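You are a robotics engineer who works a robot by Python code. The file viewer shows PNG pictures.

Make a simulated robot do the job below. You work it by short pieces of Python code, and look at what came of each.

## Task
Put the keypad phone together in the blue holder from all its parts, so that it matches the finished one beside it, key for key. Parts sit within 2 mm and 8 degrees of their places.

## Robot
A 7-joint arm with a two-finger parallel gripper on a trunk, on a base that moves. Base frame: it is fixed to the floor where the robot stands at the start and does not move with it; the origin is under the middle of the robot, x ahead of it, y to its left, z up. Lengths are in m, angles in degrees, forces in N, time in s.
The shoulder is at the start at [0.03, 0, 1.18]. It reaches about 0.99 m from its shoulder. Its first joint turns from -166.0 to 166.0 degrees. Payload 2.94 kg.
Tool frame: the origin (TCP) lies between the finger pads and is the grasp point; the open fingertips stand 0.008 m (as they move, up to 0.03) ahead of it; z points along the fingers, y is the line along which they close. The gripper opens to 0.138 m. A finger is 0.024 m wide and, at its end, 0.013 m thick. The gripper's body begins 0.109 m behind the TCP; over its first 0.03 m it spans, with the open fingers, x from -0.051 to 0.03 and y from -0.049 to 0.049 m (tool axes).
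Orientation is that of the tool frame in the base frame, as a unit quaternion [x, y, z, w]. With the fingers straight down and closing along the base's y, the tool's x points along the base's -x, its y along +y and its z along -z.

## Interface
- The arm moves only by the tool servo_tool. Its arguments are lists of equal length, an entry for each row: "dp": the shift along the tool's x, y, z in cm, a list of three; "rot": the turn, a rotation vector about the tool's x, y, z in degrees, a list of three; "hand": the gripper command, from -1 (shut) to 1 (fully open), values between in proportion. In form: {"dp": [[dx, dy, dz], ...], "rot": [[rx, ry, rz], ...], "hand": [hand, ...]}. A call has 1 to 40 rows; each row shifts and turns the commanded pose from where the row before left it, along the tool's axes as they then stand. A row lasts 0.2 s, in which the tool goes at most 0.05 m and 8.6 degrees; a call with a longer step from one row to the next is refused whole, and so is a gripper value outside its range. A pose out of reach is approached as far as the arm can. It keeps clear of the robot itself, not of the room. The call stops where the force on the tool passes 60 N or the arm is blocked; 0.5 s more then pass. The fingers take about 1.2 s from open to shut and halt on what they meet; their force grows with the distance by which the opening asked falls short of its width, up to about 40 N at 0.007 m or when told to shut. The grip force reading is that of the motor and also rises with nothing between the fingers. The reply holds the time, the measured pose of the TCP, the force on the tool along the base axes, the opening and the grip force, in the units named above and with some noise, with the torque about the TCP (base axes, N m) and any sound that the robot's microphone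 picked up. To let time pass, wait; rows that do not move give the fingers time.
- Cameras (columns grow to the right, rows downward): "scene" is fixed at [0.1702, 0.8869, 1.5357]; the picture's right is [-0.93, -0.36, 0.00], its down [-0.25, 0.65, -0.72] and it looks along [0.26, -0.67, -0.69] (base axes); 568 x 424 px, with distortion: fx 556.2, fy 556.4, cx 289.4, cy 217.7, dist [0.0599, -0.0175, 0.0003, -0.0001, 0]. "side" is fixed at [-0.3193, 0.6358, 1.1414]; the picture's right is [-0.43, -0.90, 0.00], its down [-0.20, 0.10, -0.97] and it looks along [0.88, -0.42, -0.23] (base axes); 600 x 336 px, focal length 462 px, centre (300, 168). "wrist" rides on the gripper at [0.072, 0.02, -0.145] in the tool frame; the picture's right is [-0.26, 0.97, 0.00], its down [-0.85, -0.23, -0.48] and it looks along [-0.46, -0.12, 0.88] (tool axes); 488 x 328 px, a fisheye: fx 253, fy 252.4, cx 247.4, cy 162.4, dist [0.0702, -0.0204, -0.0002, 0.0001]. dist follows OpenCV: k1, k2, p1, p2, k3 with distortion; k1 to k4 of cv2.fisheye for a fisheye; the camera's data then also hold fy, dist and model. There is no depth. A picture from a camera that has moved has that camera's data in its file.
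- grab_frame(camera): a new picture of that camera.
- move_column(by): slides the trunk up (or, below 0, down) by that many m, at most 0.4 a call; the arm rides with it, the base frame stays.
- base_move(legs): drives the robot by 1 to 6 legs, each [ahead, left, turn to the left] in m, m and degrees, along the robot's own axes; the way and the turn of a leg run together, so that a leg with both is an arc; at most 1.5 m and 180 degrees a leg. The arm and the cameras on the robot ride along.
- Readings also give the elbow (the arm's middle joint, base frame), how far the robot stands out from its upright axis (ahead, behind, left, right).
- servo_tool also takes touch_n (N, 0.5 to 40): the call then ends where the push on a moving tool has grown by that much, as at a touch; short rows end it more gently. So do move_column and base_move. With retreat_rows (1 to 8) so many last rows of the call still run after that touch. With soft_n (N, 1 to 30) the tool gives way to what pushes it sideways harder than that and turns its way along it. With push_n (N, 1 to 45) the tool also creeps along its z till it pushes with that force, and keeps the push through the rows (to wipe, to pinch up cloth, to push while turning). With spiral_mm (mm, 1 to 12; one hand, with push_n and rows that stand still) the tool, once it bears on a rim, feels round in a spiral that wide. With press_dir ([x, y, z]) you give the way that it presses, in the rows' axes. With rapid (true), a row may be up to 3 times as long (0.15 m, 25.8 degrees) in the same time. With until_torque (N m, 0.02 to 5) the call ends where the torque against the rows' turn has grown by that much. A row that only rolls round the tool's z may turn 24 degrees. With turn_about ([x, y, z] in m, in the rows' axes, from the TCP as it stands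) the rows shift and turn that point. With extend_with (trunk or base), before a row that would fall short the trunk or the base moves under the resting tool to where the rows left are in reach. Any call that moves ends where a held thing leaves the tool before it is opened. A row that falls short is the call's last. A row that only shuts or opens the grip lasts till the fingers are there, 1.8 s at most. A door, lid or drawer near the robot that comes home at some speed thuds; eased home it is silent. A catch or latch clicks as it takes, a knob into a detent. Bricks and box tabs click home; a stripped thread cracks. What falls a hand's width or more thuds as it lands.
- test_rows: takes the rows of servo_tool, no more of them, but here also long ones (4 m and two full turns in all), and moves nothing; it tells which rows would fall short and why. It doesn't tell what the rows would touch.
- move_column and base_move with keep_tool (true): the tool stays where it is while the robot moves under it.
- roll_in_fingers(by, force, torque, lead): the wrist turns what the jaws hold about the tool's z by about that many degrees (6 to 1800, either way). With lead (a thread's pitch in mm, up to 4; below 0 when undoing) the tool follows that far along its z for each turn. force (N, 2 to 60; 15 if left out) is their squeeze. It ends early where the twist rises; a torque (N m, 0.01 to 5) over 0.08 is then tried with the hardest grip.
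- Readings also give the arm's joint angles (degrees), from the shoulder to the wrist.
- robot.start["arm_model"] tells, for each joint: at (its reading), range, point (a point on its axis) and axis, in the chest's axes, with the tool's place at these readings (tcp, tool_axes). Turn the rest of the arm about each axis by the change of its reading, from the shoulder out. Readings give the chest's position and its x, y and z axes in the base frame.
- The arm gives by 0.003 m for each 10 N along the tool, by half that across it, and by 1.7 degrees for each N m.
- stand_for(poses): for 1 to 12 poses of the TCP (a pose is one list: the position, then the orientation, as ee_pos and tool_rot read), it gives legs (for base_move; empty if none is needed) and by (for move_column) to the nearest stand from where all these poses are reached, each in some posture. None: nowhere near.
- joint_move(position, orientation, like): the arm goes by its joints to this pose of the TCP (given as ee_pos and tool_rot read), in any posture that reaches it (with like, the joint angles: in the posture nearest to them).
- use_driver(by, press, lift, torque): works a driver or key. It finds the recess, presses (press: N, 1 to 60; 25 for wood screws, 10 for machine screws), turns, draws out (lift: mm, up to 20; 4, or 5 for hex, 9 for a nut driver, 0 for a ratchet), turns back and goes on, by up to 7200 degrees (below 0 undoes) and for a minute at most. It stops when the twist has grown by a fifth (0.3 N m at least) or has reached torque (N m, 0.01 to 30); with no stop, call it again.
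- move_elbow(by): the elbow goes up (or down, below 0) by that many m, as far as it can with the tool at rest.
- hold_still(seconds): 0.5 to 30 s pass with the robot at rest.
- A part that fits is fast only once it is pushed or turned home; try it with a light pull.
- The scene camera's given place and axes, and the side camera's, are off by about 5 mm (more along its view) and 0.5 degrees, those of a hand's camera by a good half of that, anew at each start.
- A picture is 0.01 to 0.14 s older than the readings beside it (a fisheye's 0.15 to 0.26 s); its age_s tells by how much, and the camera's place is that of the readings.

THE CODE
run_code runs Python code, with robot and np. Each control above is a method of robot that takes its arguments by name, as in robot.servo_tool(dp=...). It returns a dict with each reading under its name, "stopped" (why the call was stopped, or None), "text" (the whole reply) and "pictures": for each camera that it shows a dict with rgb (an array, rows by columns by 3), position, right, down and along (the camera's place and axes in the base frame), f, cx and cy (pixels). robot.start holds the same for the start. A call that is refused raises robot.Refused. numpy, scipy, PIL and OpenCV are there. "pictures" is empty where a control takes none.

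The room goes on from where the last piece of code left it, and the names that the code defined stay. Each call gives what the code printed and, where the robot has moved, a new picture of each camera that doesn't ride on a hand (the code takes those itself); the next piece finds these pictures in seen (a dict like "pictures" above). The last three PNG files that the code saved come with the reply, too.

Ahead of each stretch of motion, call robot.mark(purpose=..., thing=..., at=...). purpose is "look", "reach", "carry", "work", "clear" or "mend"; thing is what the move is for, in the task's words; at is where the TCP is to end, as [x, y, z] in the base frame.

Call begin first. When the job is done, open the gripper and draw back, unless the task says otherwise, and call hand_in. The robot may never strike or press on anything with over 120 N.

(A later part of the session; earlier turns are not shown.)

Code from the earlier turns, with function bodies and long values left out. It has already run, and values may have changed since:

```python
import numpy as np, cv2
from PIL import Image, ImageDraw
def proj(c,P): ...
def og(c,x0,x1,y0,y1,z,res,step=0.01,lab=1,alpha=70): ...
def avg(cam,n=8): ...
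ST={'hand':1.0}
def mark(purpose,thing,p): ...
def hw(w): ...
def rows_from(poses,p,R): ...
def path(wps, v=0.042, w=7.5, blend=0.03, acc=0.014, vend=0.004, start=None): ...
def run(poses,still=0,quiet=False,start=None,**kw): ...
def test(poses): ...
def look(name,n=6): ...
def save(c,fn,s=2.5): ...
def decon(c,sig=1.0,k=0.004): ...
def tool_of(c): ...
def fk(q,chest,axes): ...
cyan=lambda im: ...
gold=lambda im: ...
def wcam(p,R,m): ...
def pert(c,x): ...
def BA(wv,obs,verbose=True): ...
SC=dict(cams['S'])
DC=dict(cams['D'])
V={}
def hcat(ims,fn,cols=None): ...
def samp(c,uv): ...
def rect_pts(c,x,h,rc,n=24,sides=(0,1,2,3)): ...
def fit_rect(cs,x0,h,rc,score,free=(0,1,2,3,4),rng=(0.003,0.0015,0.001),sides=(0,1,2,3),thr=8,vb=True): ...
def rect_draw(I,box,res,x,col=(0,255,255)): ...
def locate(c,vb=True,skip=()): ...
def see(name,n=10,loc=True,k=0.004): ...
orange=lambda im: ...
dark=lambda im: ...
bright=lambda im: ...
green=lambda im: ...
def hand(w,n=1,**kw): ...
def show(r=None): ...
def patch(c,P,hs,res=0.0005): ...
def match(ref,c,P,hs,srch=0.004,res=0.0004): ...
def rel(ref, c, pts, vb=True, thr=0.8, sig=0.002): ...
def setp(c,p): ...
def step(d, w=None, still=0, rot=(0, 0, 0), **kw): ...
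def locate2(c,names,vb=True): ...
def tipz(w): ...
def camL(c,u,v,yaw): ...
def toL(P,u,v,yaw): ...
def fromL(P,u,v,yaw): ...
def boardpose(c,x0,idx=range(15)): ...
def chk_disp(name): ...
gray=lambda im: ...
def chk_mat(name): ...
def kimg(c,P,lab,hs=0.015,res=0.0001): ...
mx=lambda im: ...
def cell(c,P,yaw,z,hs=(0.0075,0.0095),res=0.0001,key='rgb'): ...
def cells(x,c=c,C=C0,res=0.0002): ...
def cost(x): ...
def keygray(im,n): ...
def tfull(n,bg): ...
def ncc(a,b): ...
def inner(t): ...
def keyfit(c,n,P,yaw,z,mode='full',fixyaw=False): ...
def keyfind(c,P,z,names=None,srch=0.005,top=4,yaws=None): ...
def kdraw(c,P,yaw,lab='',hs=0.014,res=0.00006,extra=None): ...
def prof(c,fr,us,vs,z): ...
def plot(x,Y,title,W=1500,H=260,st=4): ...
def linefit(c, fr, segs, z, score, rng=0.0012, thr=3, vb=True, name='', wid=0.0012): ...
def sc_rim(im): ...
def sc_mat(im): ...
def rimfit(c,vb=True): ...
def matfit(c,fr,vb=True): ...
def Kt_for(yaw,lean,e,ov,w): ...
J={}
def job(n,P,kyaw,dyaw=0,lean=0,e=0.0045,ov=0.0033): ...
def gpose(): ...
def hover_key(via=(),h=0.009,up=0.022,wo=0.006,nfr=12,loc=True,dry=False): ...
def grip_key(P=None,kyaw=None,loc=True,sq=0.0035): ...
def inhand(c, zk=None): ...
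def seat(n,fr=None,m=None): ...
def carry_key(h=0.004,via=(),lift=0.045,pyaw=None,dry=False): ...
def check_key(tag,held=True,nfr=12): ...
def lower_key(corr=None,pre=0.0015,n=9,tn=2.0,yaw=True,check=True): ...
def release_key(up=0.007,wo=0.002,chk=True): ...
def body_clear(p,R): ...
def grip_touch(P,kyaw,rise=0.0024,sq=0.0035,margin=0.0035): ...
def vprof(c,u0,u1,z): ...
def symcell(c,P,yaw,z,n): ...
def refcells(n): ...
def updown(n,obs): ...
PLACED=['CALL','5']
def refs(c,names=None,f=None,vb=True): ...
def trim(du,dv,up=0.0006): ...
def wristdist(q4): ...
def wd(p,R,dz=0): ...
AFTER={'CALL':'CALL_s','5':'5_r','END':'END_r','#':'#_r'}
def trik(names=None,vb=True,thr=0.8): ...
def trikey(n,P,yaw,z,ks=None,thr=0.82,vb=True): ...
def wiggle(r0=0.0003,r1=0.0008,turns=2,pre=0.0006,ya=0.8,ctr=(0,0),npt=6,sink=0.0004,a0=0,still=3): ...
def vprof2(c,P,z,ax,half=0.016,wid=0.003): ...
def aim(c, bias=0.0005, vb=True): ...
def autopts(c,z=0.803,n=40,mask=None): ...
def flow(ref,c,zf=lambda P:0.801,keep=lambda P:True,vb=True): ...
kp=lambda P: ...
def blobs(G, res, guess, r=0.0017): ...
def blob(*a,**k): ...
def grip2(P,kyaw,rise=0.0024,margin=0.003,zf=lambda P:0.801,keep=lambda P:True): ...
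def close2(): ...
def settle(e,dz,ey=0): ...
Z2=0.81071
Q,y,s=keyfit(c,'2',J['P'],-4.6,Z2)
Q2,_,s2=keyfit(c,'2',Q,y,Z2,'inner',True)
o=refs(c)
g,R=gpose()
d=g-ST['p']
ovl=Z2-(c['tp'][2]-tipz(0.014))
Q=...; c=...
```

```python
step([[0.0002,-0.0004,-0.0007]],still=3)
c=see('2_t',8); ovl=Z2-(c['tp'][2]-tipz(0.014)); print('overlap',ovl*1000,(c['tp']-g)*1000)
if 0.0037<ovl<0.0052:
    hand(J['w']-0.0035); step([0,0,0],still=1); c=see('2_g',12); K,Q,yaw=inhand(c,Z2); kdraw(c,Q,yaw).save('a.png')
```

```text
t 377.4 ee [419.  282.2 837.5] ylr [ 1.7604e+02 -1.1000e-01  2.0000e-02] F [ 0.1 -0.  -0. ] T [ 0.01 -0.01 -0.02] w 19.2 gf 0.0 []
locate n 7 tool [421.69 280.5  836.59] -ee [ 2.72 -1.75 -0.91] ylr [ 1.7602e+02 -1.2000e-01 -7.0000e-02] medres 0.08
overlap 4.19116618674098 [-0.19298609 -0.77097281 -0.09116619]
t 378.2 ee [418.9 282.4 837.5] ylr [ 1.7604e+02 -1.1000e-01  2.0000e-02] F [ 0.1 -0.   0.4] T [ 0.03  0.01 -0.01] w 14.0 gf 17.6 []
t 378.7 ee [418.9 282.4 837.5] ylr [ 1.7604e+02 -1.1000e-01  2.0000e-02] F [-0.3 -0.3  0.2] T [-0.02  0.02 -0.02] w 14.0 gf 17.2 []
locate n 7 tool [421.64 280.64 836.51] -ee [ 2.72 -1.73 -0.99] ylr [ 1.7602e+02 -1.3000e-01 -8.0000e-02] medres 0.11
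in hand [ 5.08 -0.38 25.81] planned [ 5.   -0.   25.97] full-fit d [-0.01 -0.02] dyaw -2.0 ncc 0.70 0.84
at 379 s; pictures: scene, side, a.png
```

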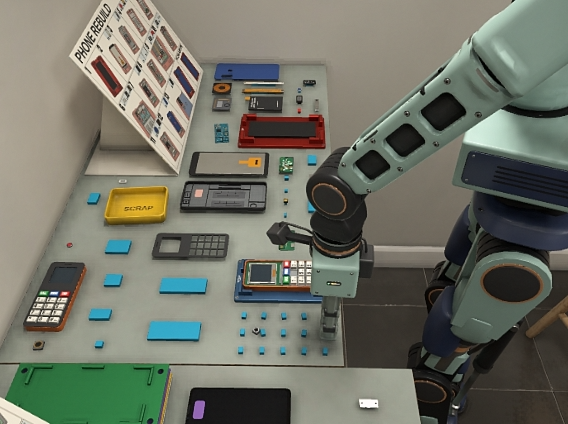

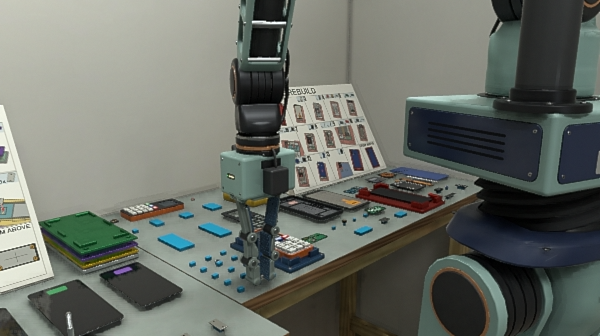

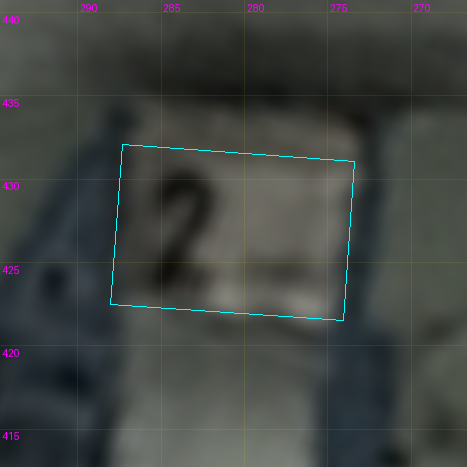

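```python
J['Kt']=K*np.array([1,0,1])
c=carry_key(h=0.0095,lift=0.04)
e=aim(c,bias=0.0); o=refs(c); save(c,'a.png')
```

```text
t 380.8 ee [469.5 178.4 861.4] ylr [-1.7989e+02 -7.0000e-02  2.5000e-01] F [-0.1 -0.  -0.1] T [0.01 0.01 0.03] w 14.0 gf 17.6 []
locate n 11 tool [471.84 178.77 860.2 ] -ee [ 2.38  0.33 -1.2 ] ylr [-1.7986e+02  8.0000e-02  9.0000e-02] medres 0.04
rim [4.9404e+02 1.7852e+02 2.0000e-01] n [(7, 0.08), (18, 0.25)]
mat [ 4.6300e+02  1.7707e+02 -2.3000e-01] n [(1, 0.0), (3, 0.04)]
   mat in rim [-31.05  -1.35] -0.44
in hand [ 5.22 -0.43 25.81] planned [ 5.08 -0.   25.81] full-fit d [ 1.1  -0.04] dyaw 2.0 ncc 0.49 0.73
   key - seat (by mat) [1.45 2.16 8.68] (by rim) [0.3  1.11 8.68] yaw 0.38
in hand [ 5.22 -0.43 25.81] planned [ 5.08 -0.   25.81] full-fit d [ 1.1  -0.04] dyaw 2.0 ncc 0.49 0.73
   AIM refs 3 mat [0.27 0.21] rot 0.07 | key - pocket [0.03 0.63] height 7.56 yaw -0.13
   refs {'CALL': ((-0.17, 0.3), 0.95), 'END': ((-0.01, -0.11), 0.87), 'MENU': ((0.01, 0.26), 0.94)}
at 381 s; pictures: scene, side, b.png, a.png
```

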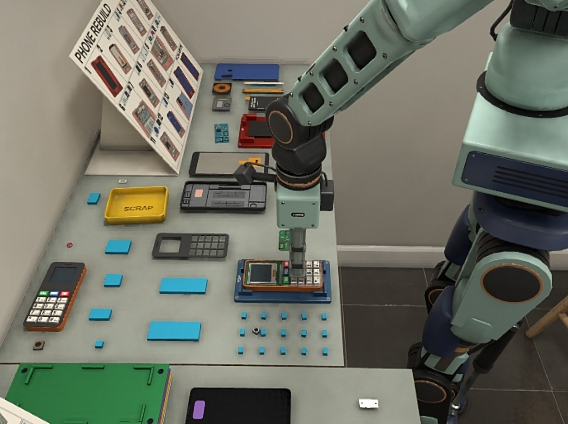

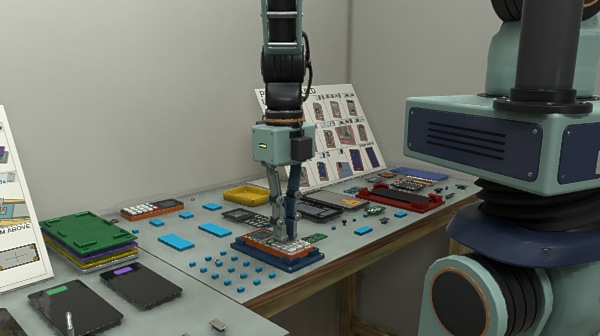

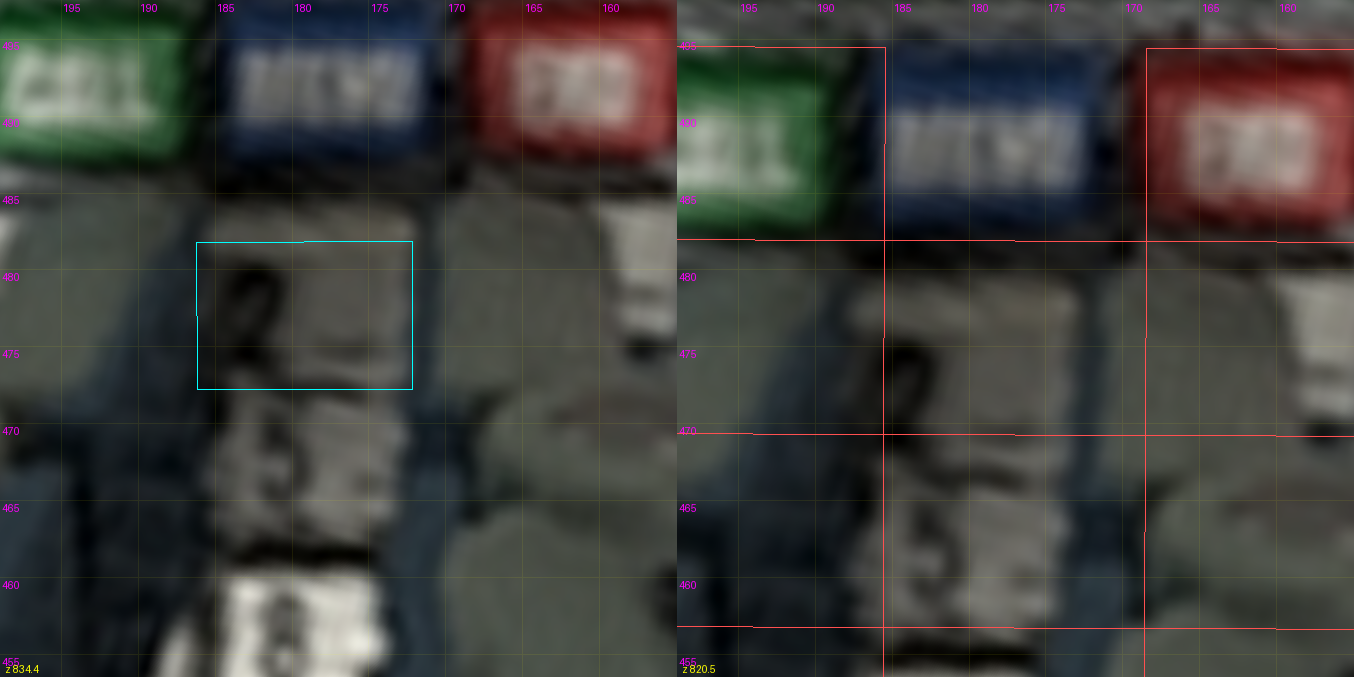

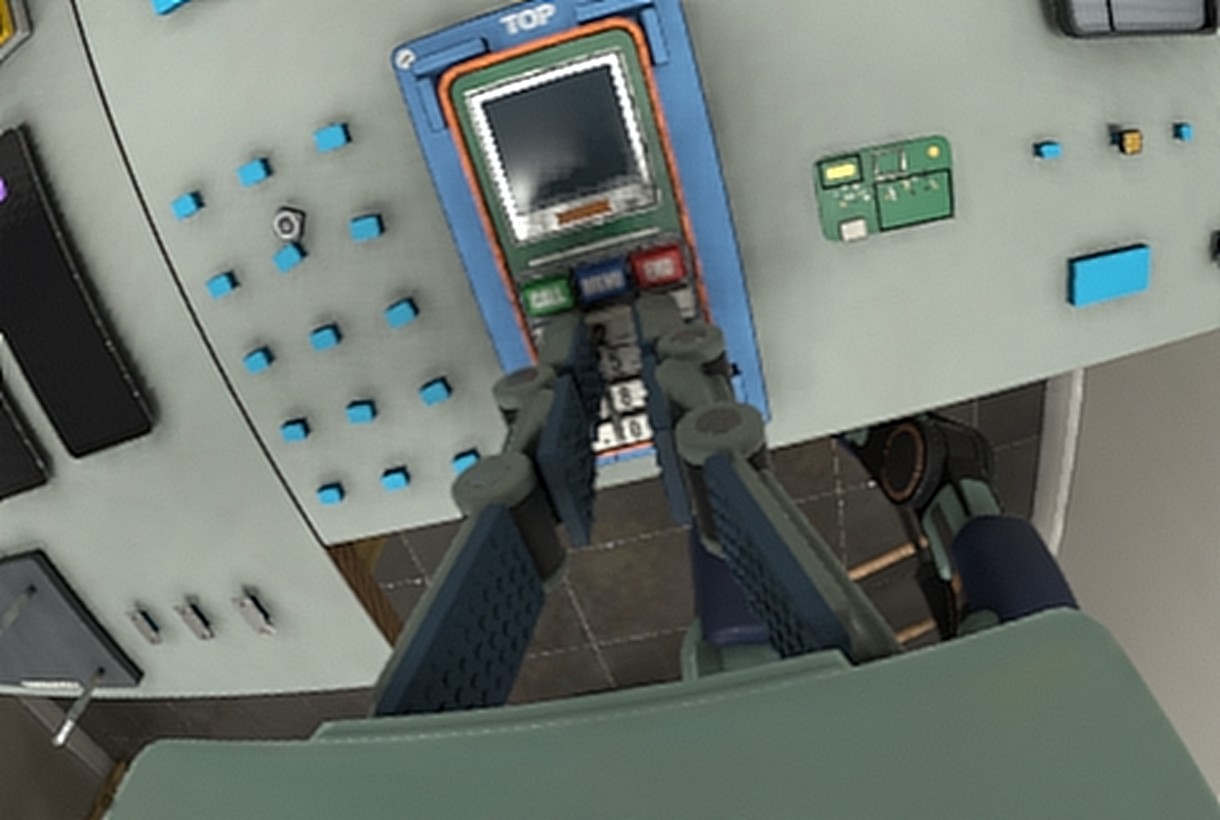

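```python
settle([-0.00007,0.00063],-0.0032)
c=check_key('_p2'); e=aim(c,bias=0.0); print('tips',(c['tp'][2]-tipz(c['w']))*1000); refs(c); print(ST['r']['text'].split('\n')[7])
```

```text
t 382.1 ee [469.1 179.8 858.5] ylr [-1.7954e+02 -2.0000e-02 -1.1000e-01] F [ 0.1 -0.3 -0.3] T [ 0.02 -0.01  0.03] w 14.0 gf 16.1 []
locate n 11 tool [471.83 177.67 856.98] -ee [ 2.71 -2.17 -1.52] ylr [-1.7956e+02  7.0000e-02 -1.7000e-01] medres 0.05
rim [4.9397e+02 1.7880e+02 4.4000e-01] n [(6, 0.1), (18, 0.2)]
mat [4.6407e+02 1.7813e+02 4.4000e-01] n [(0, None), (1, 0.0)]
   mat in rim [-29.9   -0.45] -0.0
in hand [ 5.15 -0.39 25.81] planned [ 5.08 -0.   25.81] full-fit d [ 0.42 -0.  ] dyaw -2.2 ncc 0.58 0.72
   key - seat (by mat) [ 0.3  -0.04  5.46] (by rim) [ 0.3  -0.09  5.46] yaw 0.00
in hand [ 5.15 -0.39 25.81] planned [ 5.08 -0.   25.81] full-fit d [ 0.42 -0.  ] dyaw -2.2 ncc 0.58 0.72
   AIM refs 3 mat [0.26 0.08] rot 0.06 | key - pocket [ 0.04 -0.43] height 4.34 yaw -0.06
tips 826.905562746788
   refs {'CALL': ((-0.1, 0.18), 0.94), '5': ((-0.15, 0.43), 0.76), 'END': ((0.04, -0.12), 0.88), 'MENU': ((-0.16, 0.05), 0.96)}
gripper_force: 16.1
at 382 s; pictures: scene, side, b.png
```

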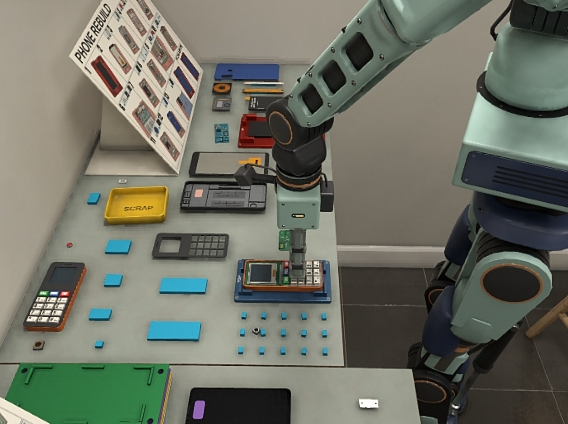

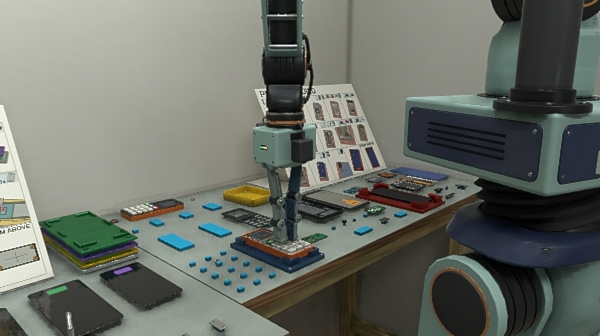

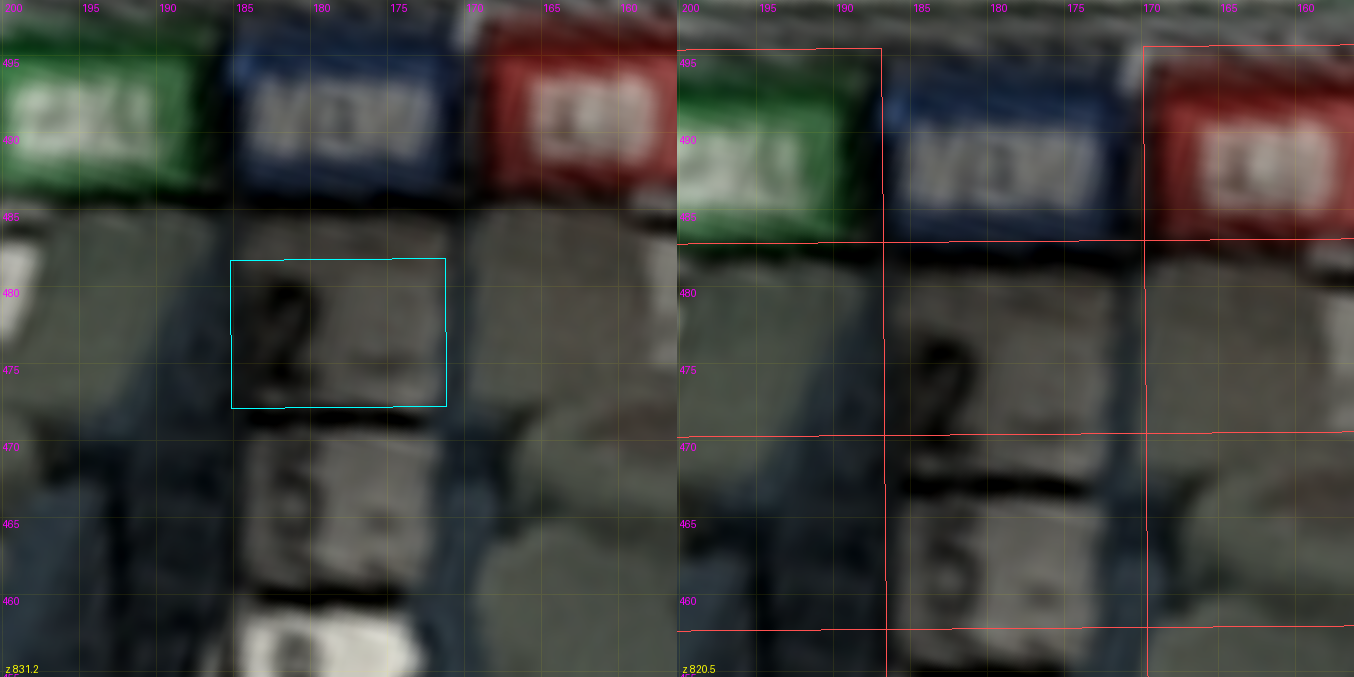

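```python
step([[0,0.00027,-0.0004]],rot=(0.5,0,0),still=3)
c=check_key('_p3'); e=aim(c,bias=0.0); print('tips',(c['tp'][2]-tipz(c['w']))*1000); refs(c)
```

```text
t 383.0 ee [470.3 180.1 858.4] ylr [-1.7942e+02  1.0000e-02 -5.8000e-01] F [-0.2  0.1  0.1] T [-0.01 -0.01  0.  ] w 14.0 gf 17.2 []
locate n 11 tool [472.07 178.29 856.96] -ee [ 1.8  -1.77 -1.44] ylr [-1.7955e+02  7.0000e-02 -7.1000e-01] medres 0.06
rim [4.9405e+02 1.7876e+02 4.0000e-01] n [(6, 0.07), (18, 0.26)]
mat [464.15 178.64   2.88] n [(0, None), (3, 0.06)]
   mat in rim [-29.9    0.09] 2.47
in hand [ 5.15 -0.39 25.81] planned [ 5.08 -0.   25.81] full-fit d [ 0.42 -0.01] dyaw -1.9 ncc 0.58 0.73
   key - seat (by mat) [ 0.46 -0.24  5.45] (by rim) [0.44 0.8  5.45] yaw -2.42
in hand [ 5.15 -0.39 25.81] planned [ 5.08 -0.   25.81] full-fit d [ 0.42 -0.01] dyaw -1.9 ncc 0.58 0.73
   AIM refs 3 mat [0.32 0.08] rot 0.06 | key - pocket [0.13 0.47] height 4.32 yaw -0.01
tips 826.8860424116465
   refs {'CALL': ((-0.05, 0.18), 0.91), 'END': ((0.08, -0.15), 0.87), 'MENU': ((-0.08, 0.06), 0.96)}
at 383 s; pictures: scene, side, b.png
```

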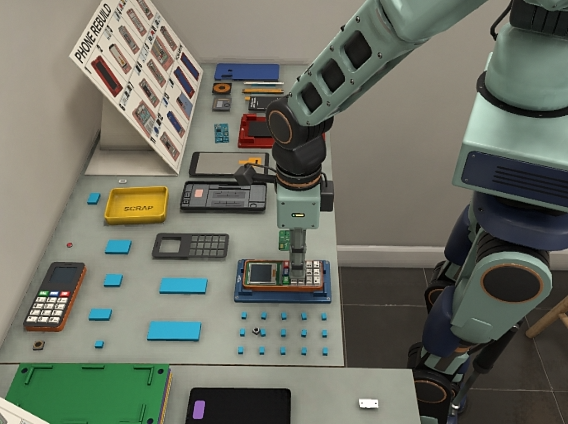

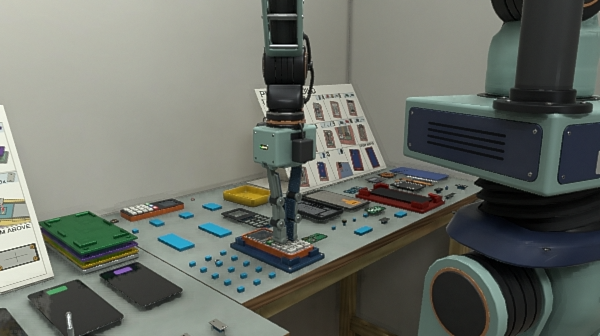

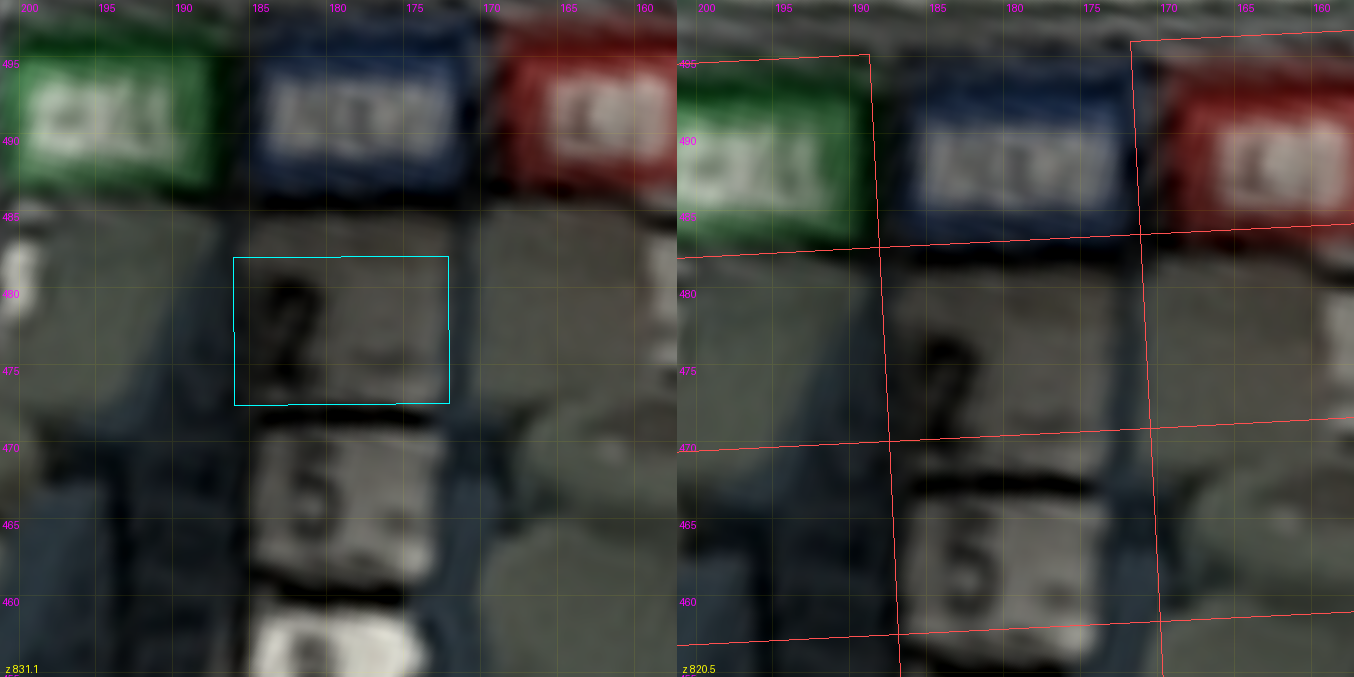

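```python
step([[-0.0001,-0.00015,-0.0003]],rot=(-0.25,0,0),still=3)
c=check_key('_p4'); e=aim(c,bias=0.0); print('tips',(c['tp'][2]-tipz(c['w']))*1000); refs(c)
```

```text
t 383.9 ee [470.3 180.1 858.4] ylr [-1.7942e+02  1.0000e-02 -5.8000e-01] F [-0.1  0.3  0.1] T [-0.03  0.    0.  ] w 14.0 gf 16.9 []
locate n 11 tool [471.99 178.3  856.9 ] -ee [ 1.73 -1.75 -1.5 ] ylr [-1.7953e+02  6.0000e-02 -6.9000e-01] medres 0.05
rim [4.9403e+02 1.7869e+02 4.3000e-01] n [(7, 0.09), (18, 0.31)]
mat [464.14 177.51   0.54] n [(0, None), (3, 0.02)]
   mat in rim [-29.9   -0.96] 0.1
in hand [ 5.16 -0.33 25.81] planned [ 5.08 -0.   25.81] full-fit d [0.42 0.05] dyaw -1.7 ncc 0.57 0.72
   key - seat (by mat) [0.4  1.37 5.39] (by rim) [0.4  0.83 5.39] yaw -0.07
in hand [ 5.16 -0.33 25.81] planned [ 5.08 -0.   25.81] full-fit d [0.42 0.05] dyaw -1.7 ncc 0.57 0.72
   AIM refs 3 mat [0.35 0.15] rot 0.04 | key - pocket [0.06 0.47] height 4.26 yaw -0.01
tips 826.8247253471978
   refs {'CALL': ((-0.01, 0.24), 0.92), 'END': ((0.09, -0.09), 0.87), 'MENU': ((-0.04, 0.14), 0.95)}
at 384 s; pictures: scene, side, b.png
```

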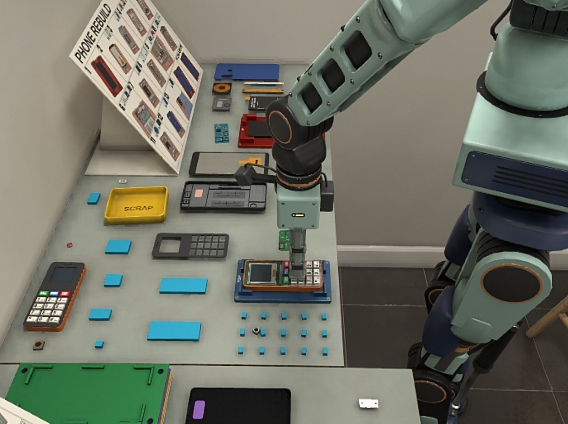

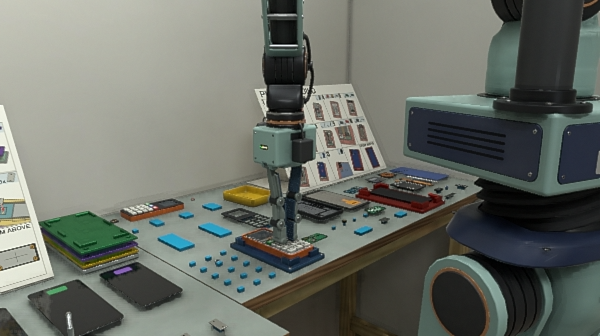

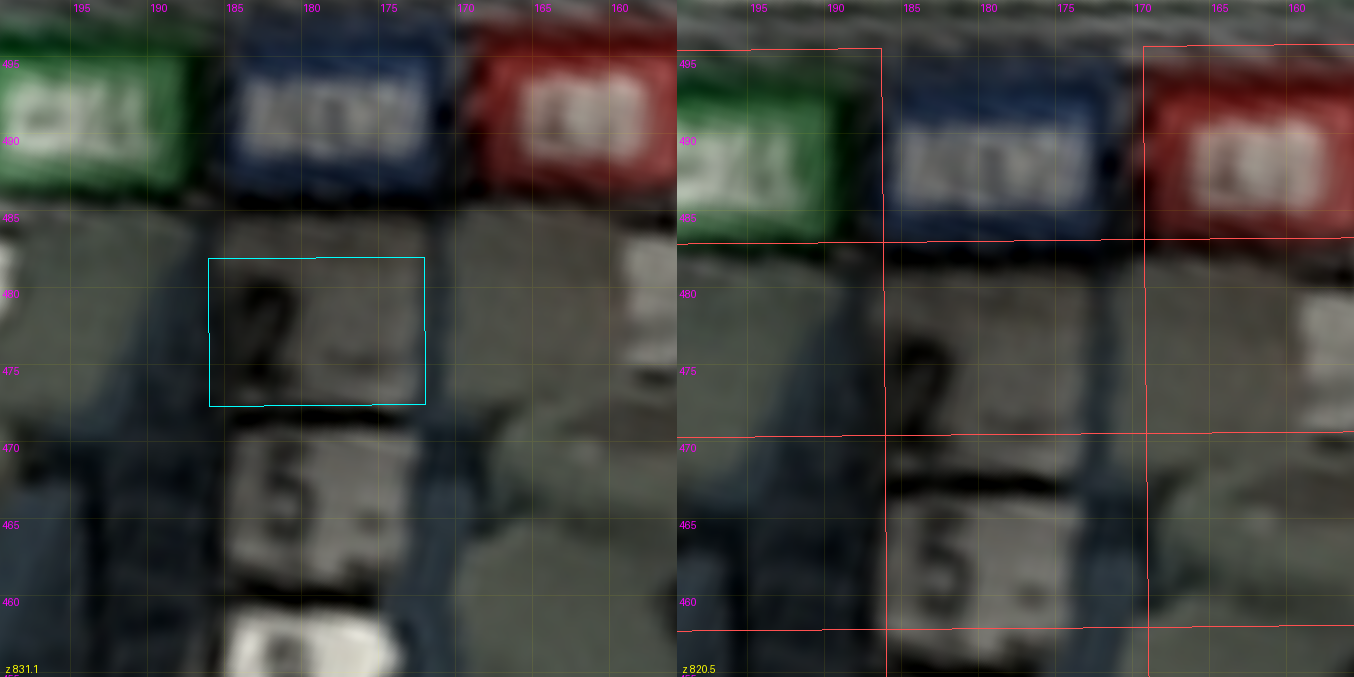

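```python
step([[0,0,-0.0005]]*4,touch_n=1.5)
c=check_key('_d'); e=aim(c,bias=0.0); print('tips',(c['tp'][2]-tipz(c['w']))*1000); refs(c)
```

```text
t 385.3 ee [470.3 180.1 858. ] ylr [-1.7942e+02  1.0000e-02 -5.8000e-01] F [-0.4  0.4  0. ] T [-0.01 -0.02  0.02] w 14.0 gf 17.2 ['stopped in row 4: the force on the tool changed by as much as was asked; the commanded pose now lies on the ro']
locate n 11 tool [472.18 178.25 856.42] -ee [ 1.91 -1.81 -1.58] ylr [-1.7952e+02  6.0000e-02 -6.9000e-01] medres 0.04
rim [4.9401e+02 1.7852e+02 2.5000e-01] n [(6, 0.07), (18, 0.26)]
mat [4.6412e+02 1.7738e+02 3.4000e-01] n [(0, None), (3, 0.02)]
   mat in rim [-29.9   -1.02] 0.09
in hand [ 5.14 -0.35 25.81] planned [ 5.08 -0.   25.81] full-fit d [0.31 0.  ] dyaw -2.1 ncc 0.61 0.73
   key - seat (by mat) [0.58 1.5  4.91] (by rim) [0.59 0.9  4.91] yaw 0.13
in hand [ 5.14 -0.35 25.81] planned [ 5.08 -0.   25.81] full-fit d [0.31 0.  ] dyaw -2.1 ncc 0.61 0.73
   AIM refs 3 mat [0.36 0.3 ] rot 0.10 | key - pocket [0.23 0.37] height 3.79 yaw 0.12
tips 826.3488236051637
   refs {'CALL': ((-0.07, 0.41), 0.92), 'END': ((0.16, 0.12), 0.88), 'MENU': ((-0.02, 0.29), 0.94)}
at 385 s; pictures: scene, side, b.png
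```

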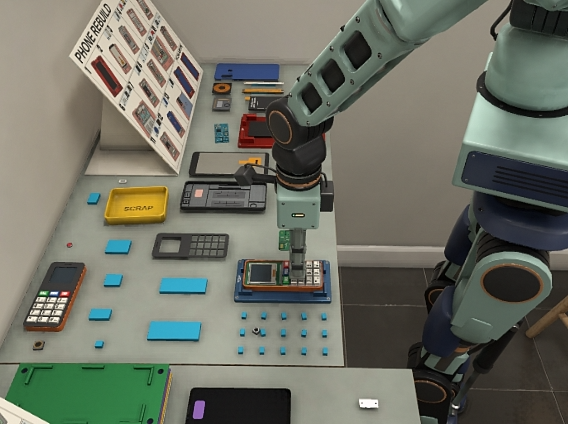

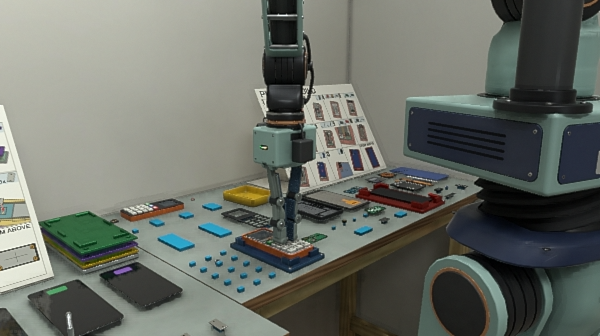

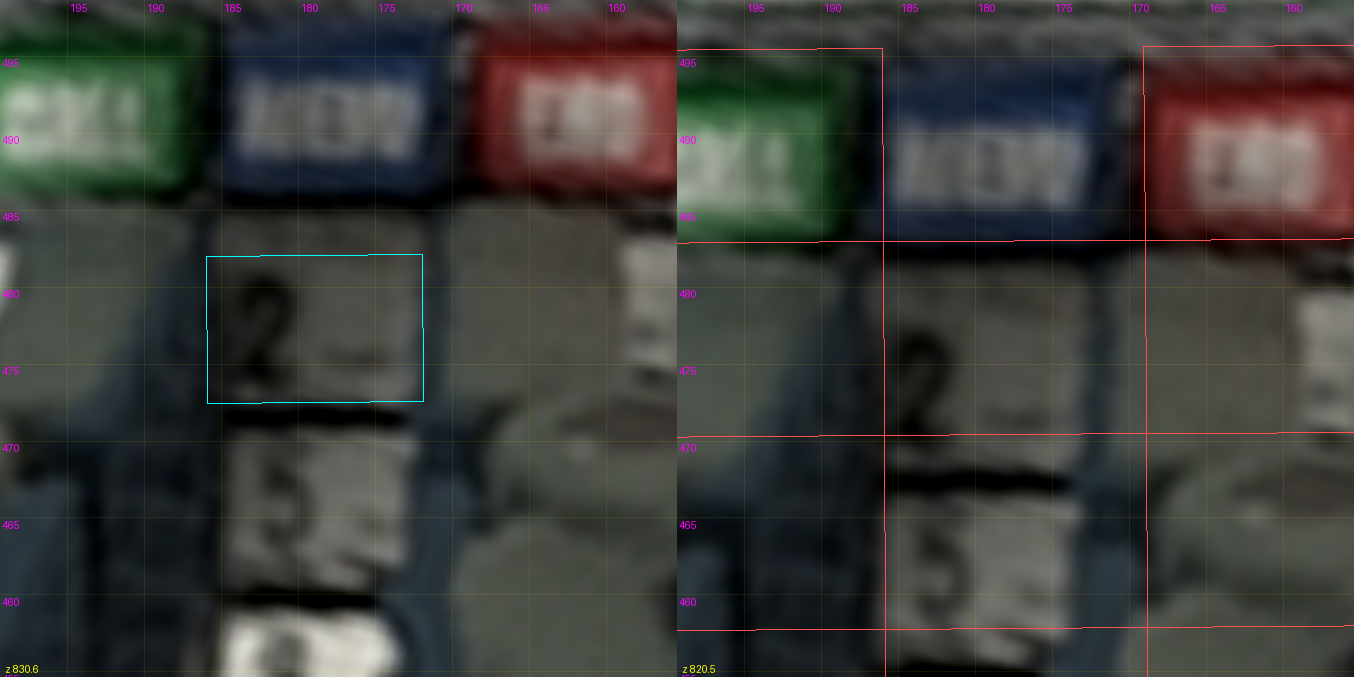

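```python
mark('clear','key 2',ST['p']+[0,0,0.014])
hand(0.0144); step([0,0,0],still=1)
c=see('2_o',12); o=refs(c,names=['2','5','8','0','MENU','CALL','END'])
og(c,0.445,0.505,0.15,0.21,0.8268,0.00008,step=0.005,alpha=25).save('a.png')
```

```text
t 386.1 ee [470.4 179.3 859.1] ylr [-1.7942e+02  1.0000e-02 -5.8000e-01] F [0.1 0.1 0.1] T [ 0.01  0.02 -0.03] w 14.9 gf 0.0 []
t 386.6 ee [470.4 179.3 859.1] ylr [-1.7942e+02  1.0000e-02 -5.8000e-01] F [ 0.2  0.5 -0.5] T [ 0.02 -0.01  0.01] w 14.9 gf 0.0 []
locate n 11 tool [472.07 178.17 857.84] -ee [ 1.67 -1.09 -1.26] ylr [-1.7947e+02  5.0000e-02 -6.9000e-01] medres 0.06
   refs {'2': ((0.12, 0.56), 0.73), '5': ((-0.06, 0.5), 0.8), 'MENU': ((-0.1, 0.21), 0.95), 'CALL': ((-0.11, 0.33), 0.93), 'END': ((0.2, 0.11), 0.88)}
at 387 s; pictures: scene, side, a.png
```

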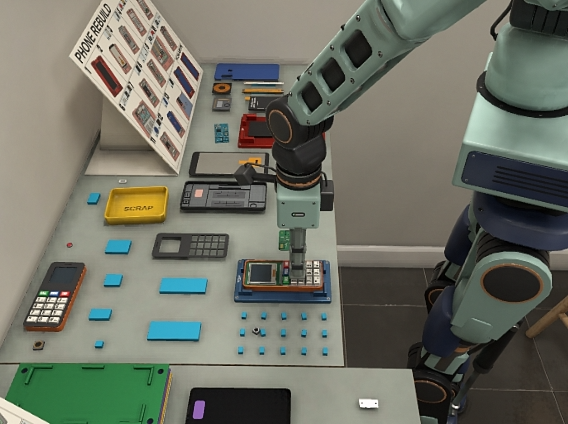

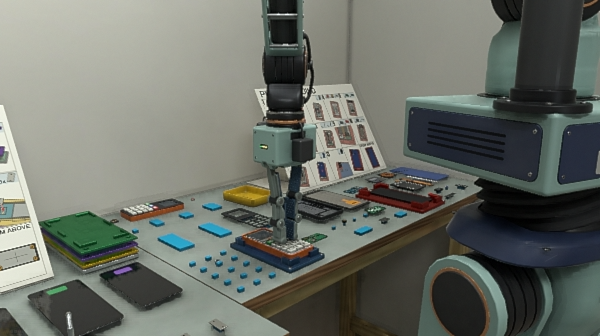

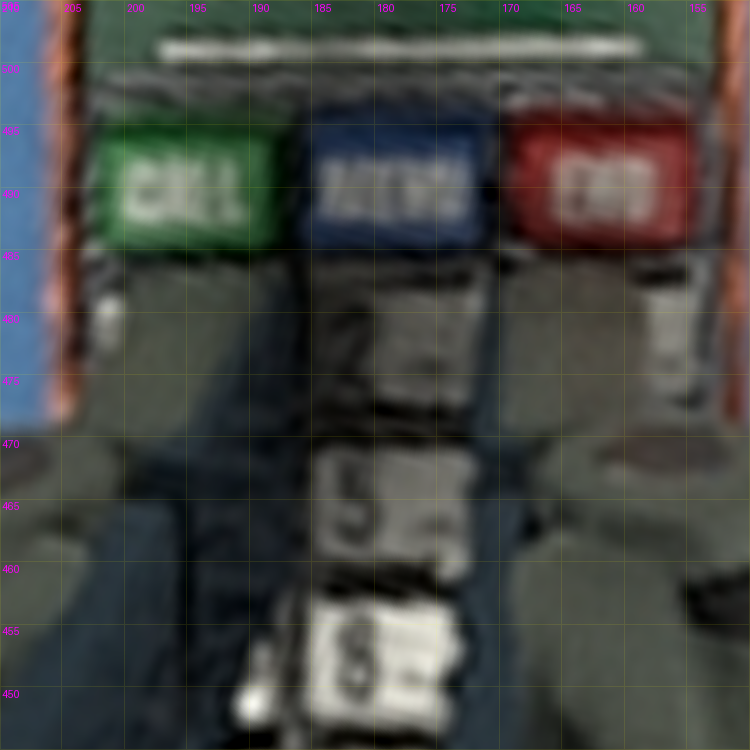

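```python
PLACED.append('2'); AFTER['2']='2_o'
ims=[og(V[k],0.585,0.74,0.06,0.145,0.805,0.0002,0.01,2,30) for k in ['9_h','MENU_p','6_r']]
hcat(ims,'a.png')
S2=dict(SC,rgb=avg('scene',12)['rgb']); D2=dict(DC,rgb=avg('side',12)['rgb'])
def zoom(c,P,hw_=60,hh=30,s=8):
    u,v=np.ravel(proj(c,np.array(P)[None])); u=int(u); v=int(v)
    a=c['rgb'][max(0,v-hh):v+hh,max(0,u-hw_):u+hw_]; a=255*(np.clip(a,0,255)/255)**0.65
    return Image.fromarray(cv2.resize(a.astype(np.float32),None,fx=s,fy=s,interpolation=cv2.INTER_CUBIC).clip(0,255).astype(np.uint8))
hcat([zoom(S2,(0.663,0.103,0.803),50,25,7),zoom(D2,(0.663,0.103,0.803),50,25,7),zoom(V['MENU_p'],(0.663,0.103,0.803),70,40,5),zoom(V['1_h'],(0.663,0.103,0.803),70,40,5),zoom(V['#_p'],(0.663,0.103,0.803),50,30,7),zoom(V['7_h'],(0.663,0.103,0.803),70,50,5)],'b.png',cols=2)
```

```text
at 387 s; pictures: a.png, b.png
```

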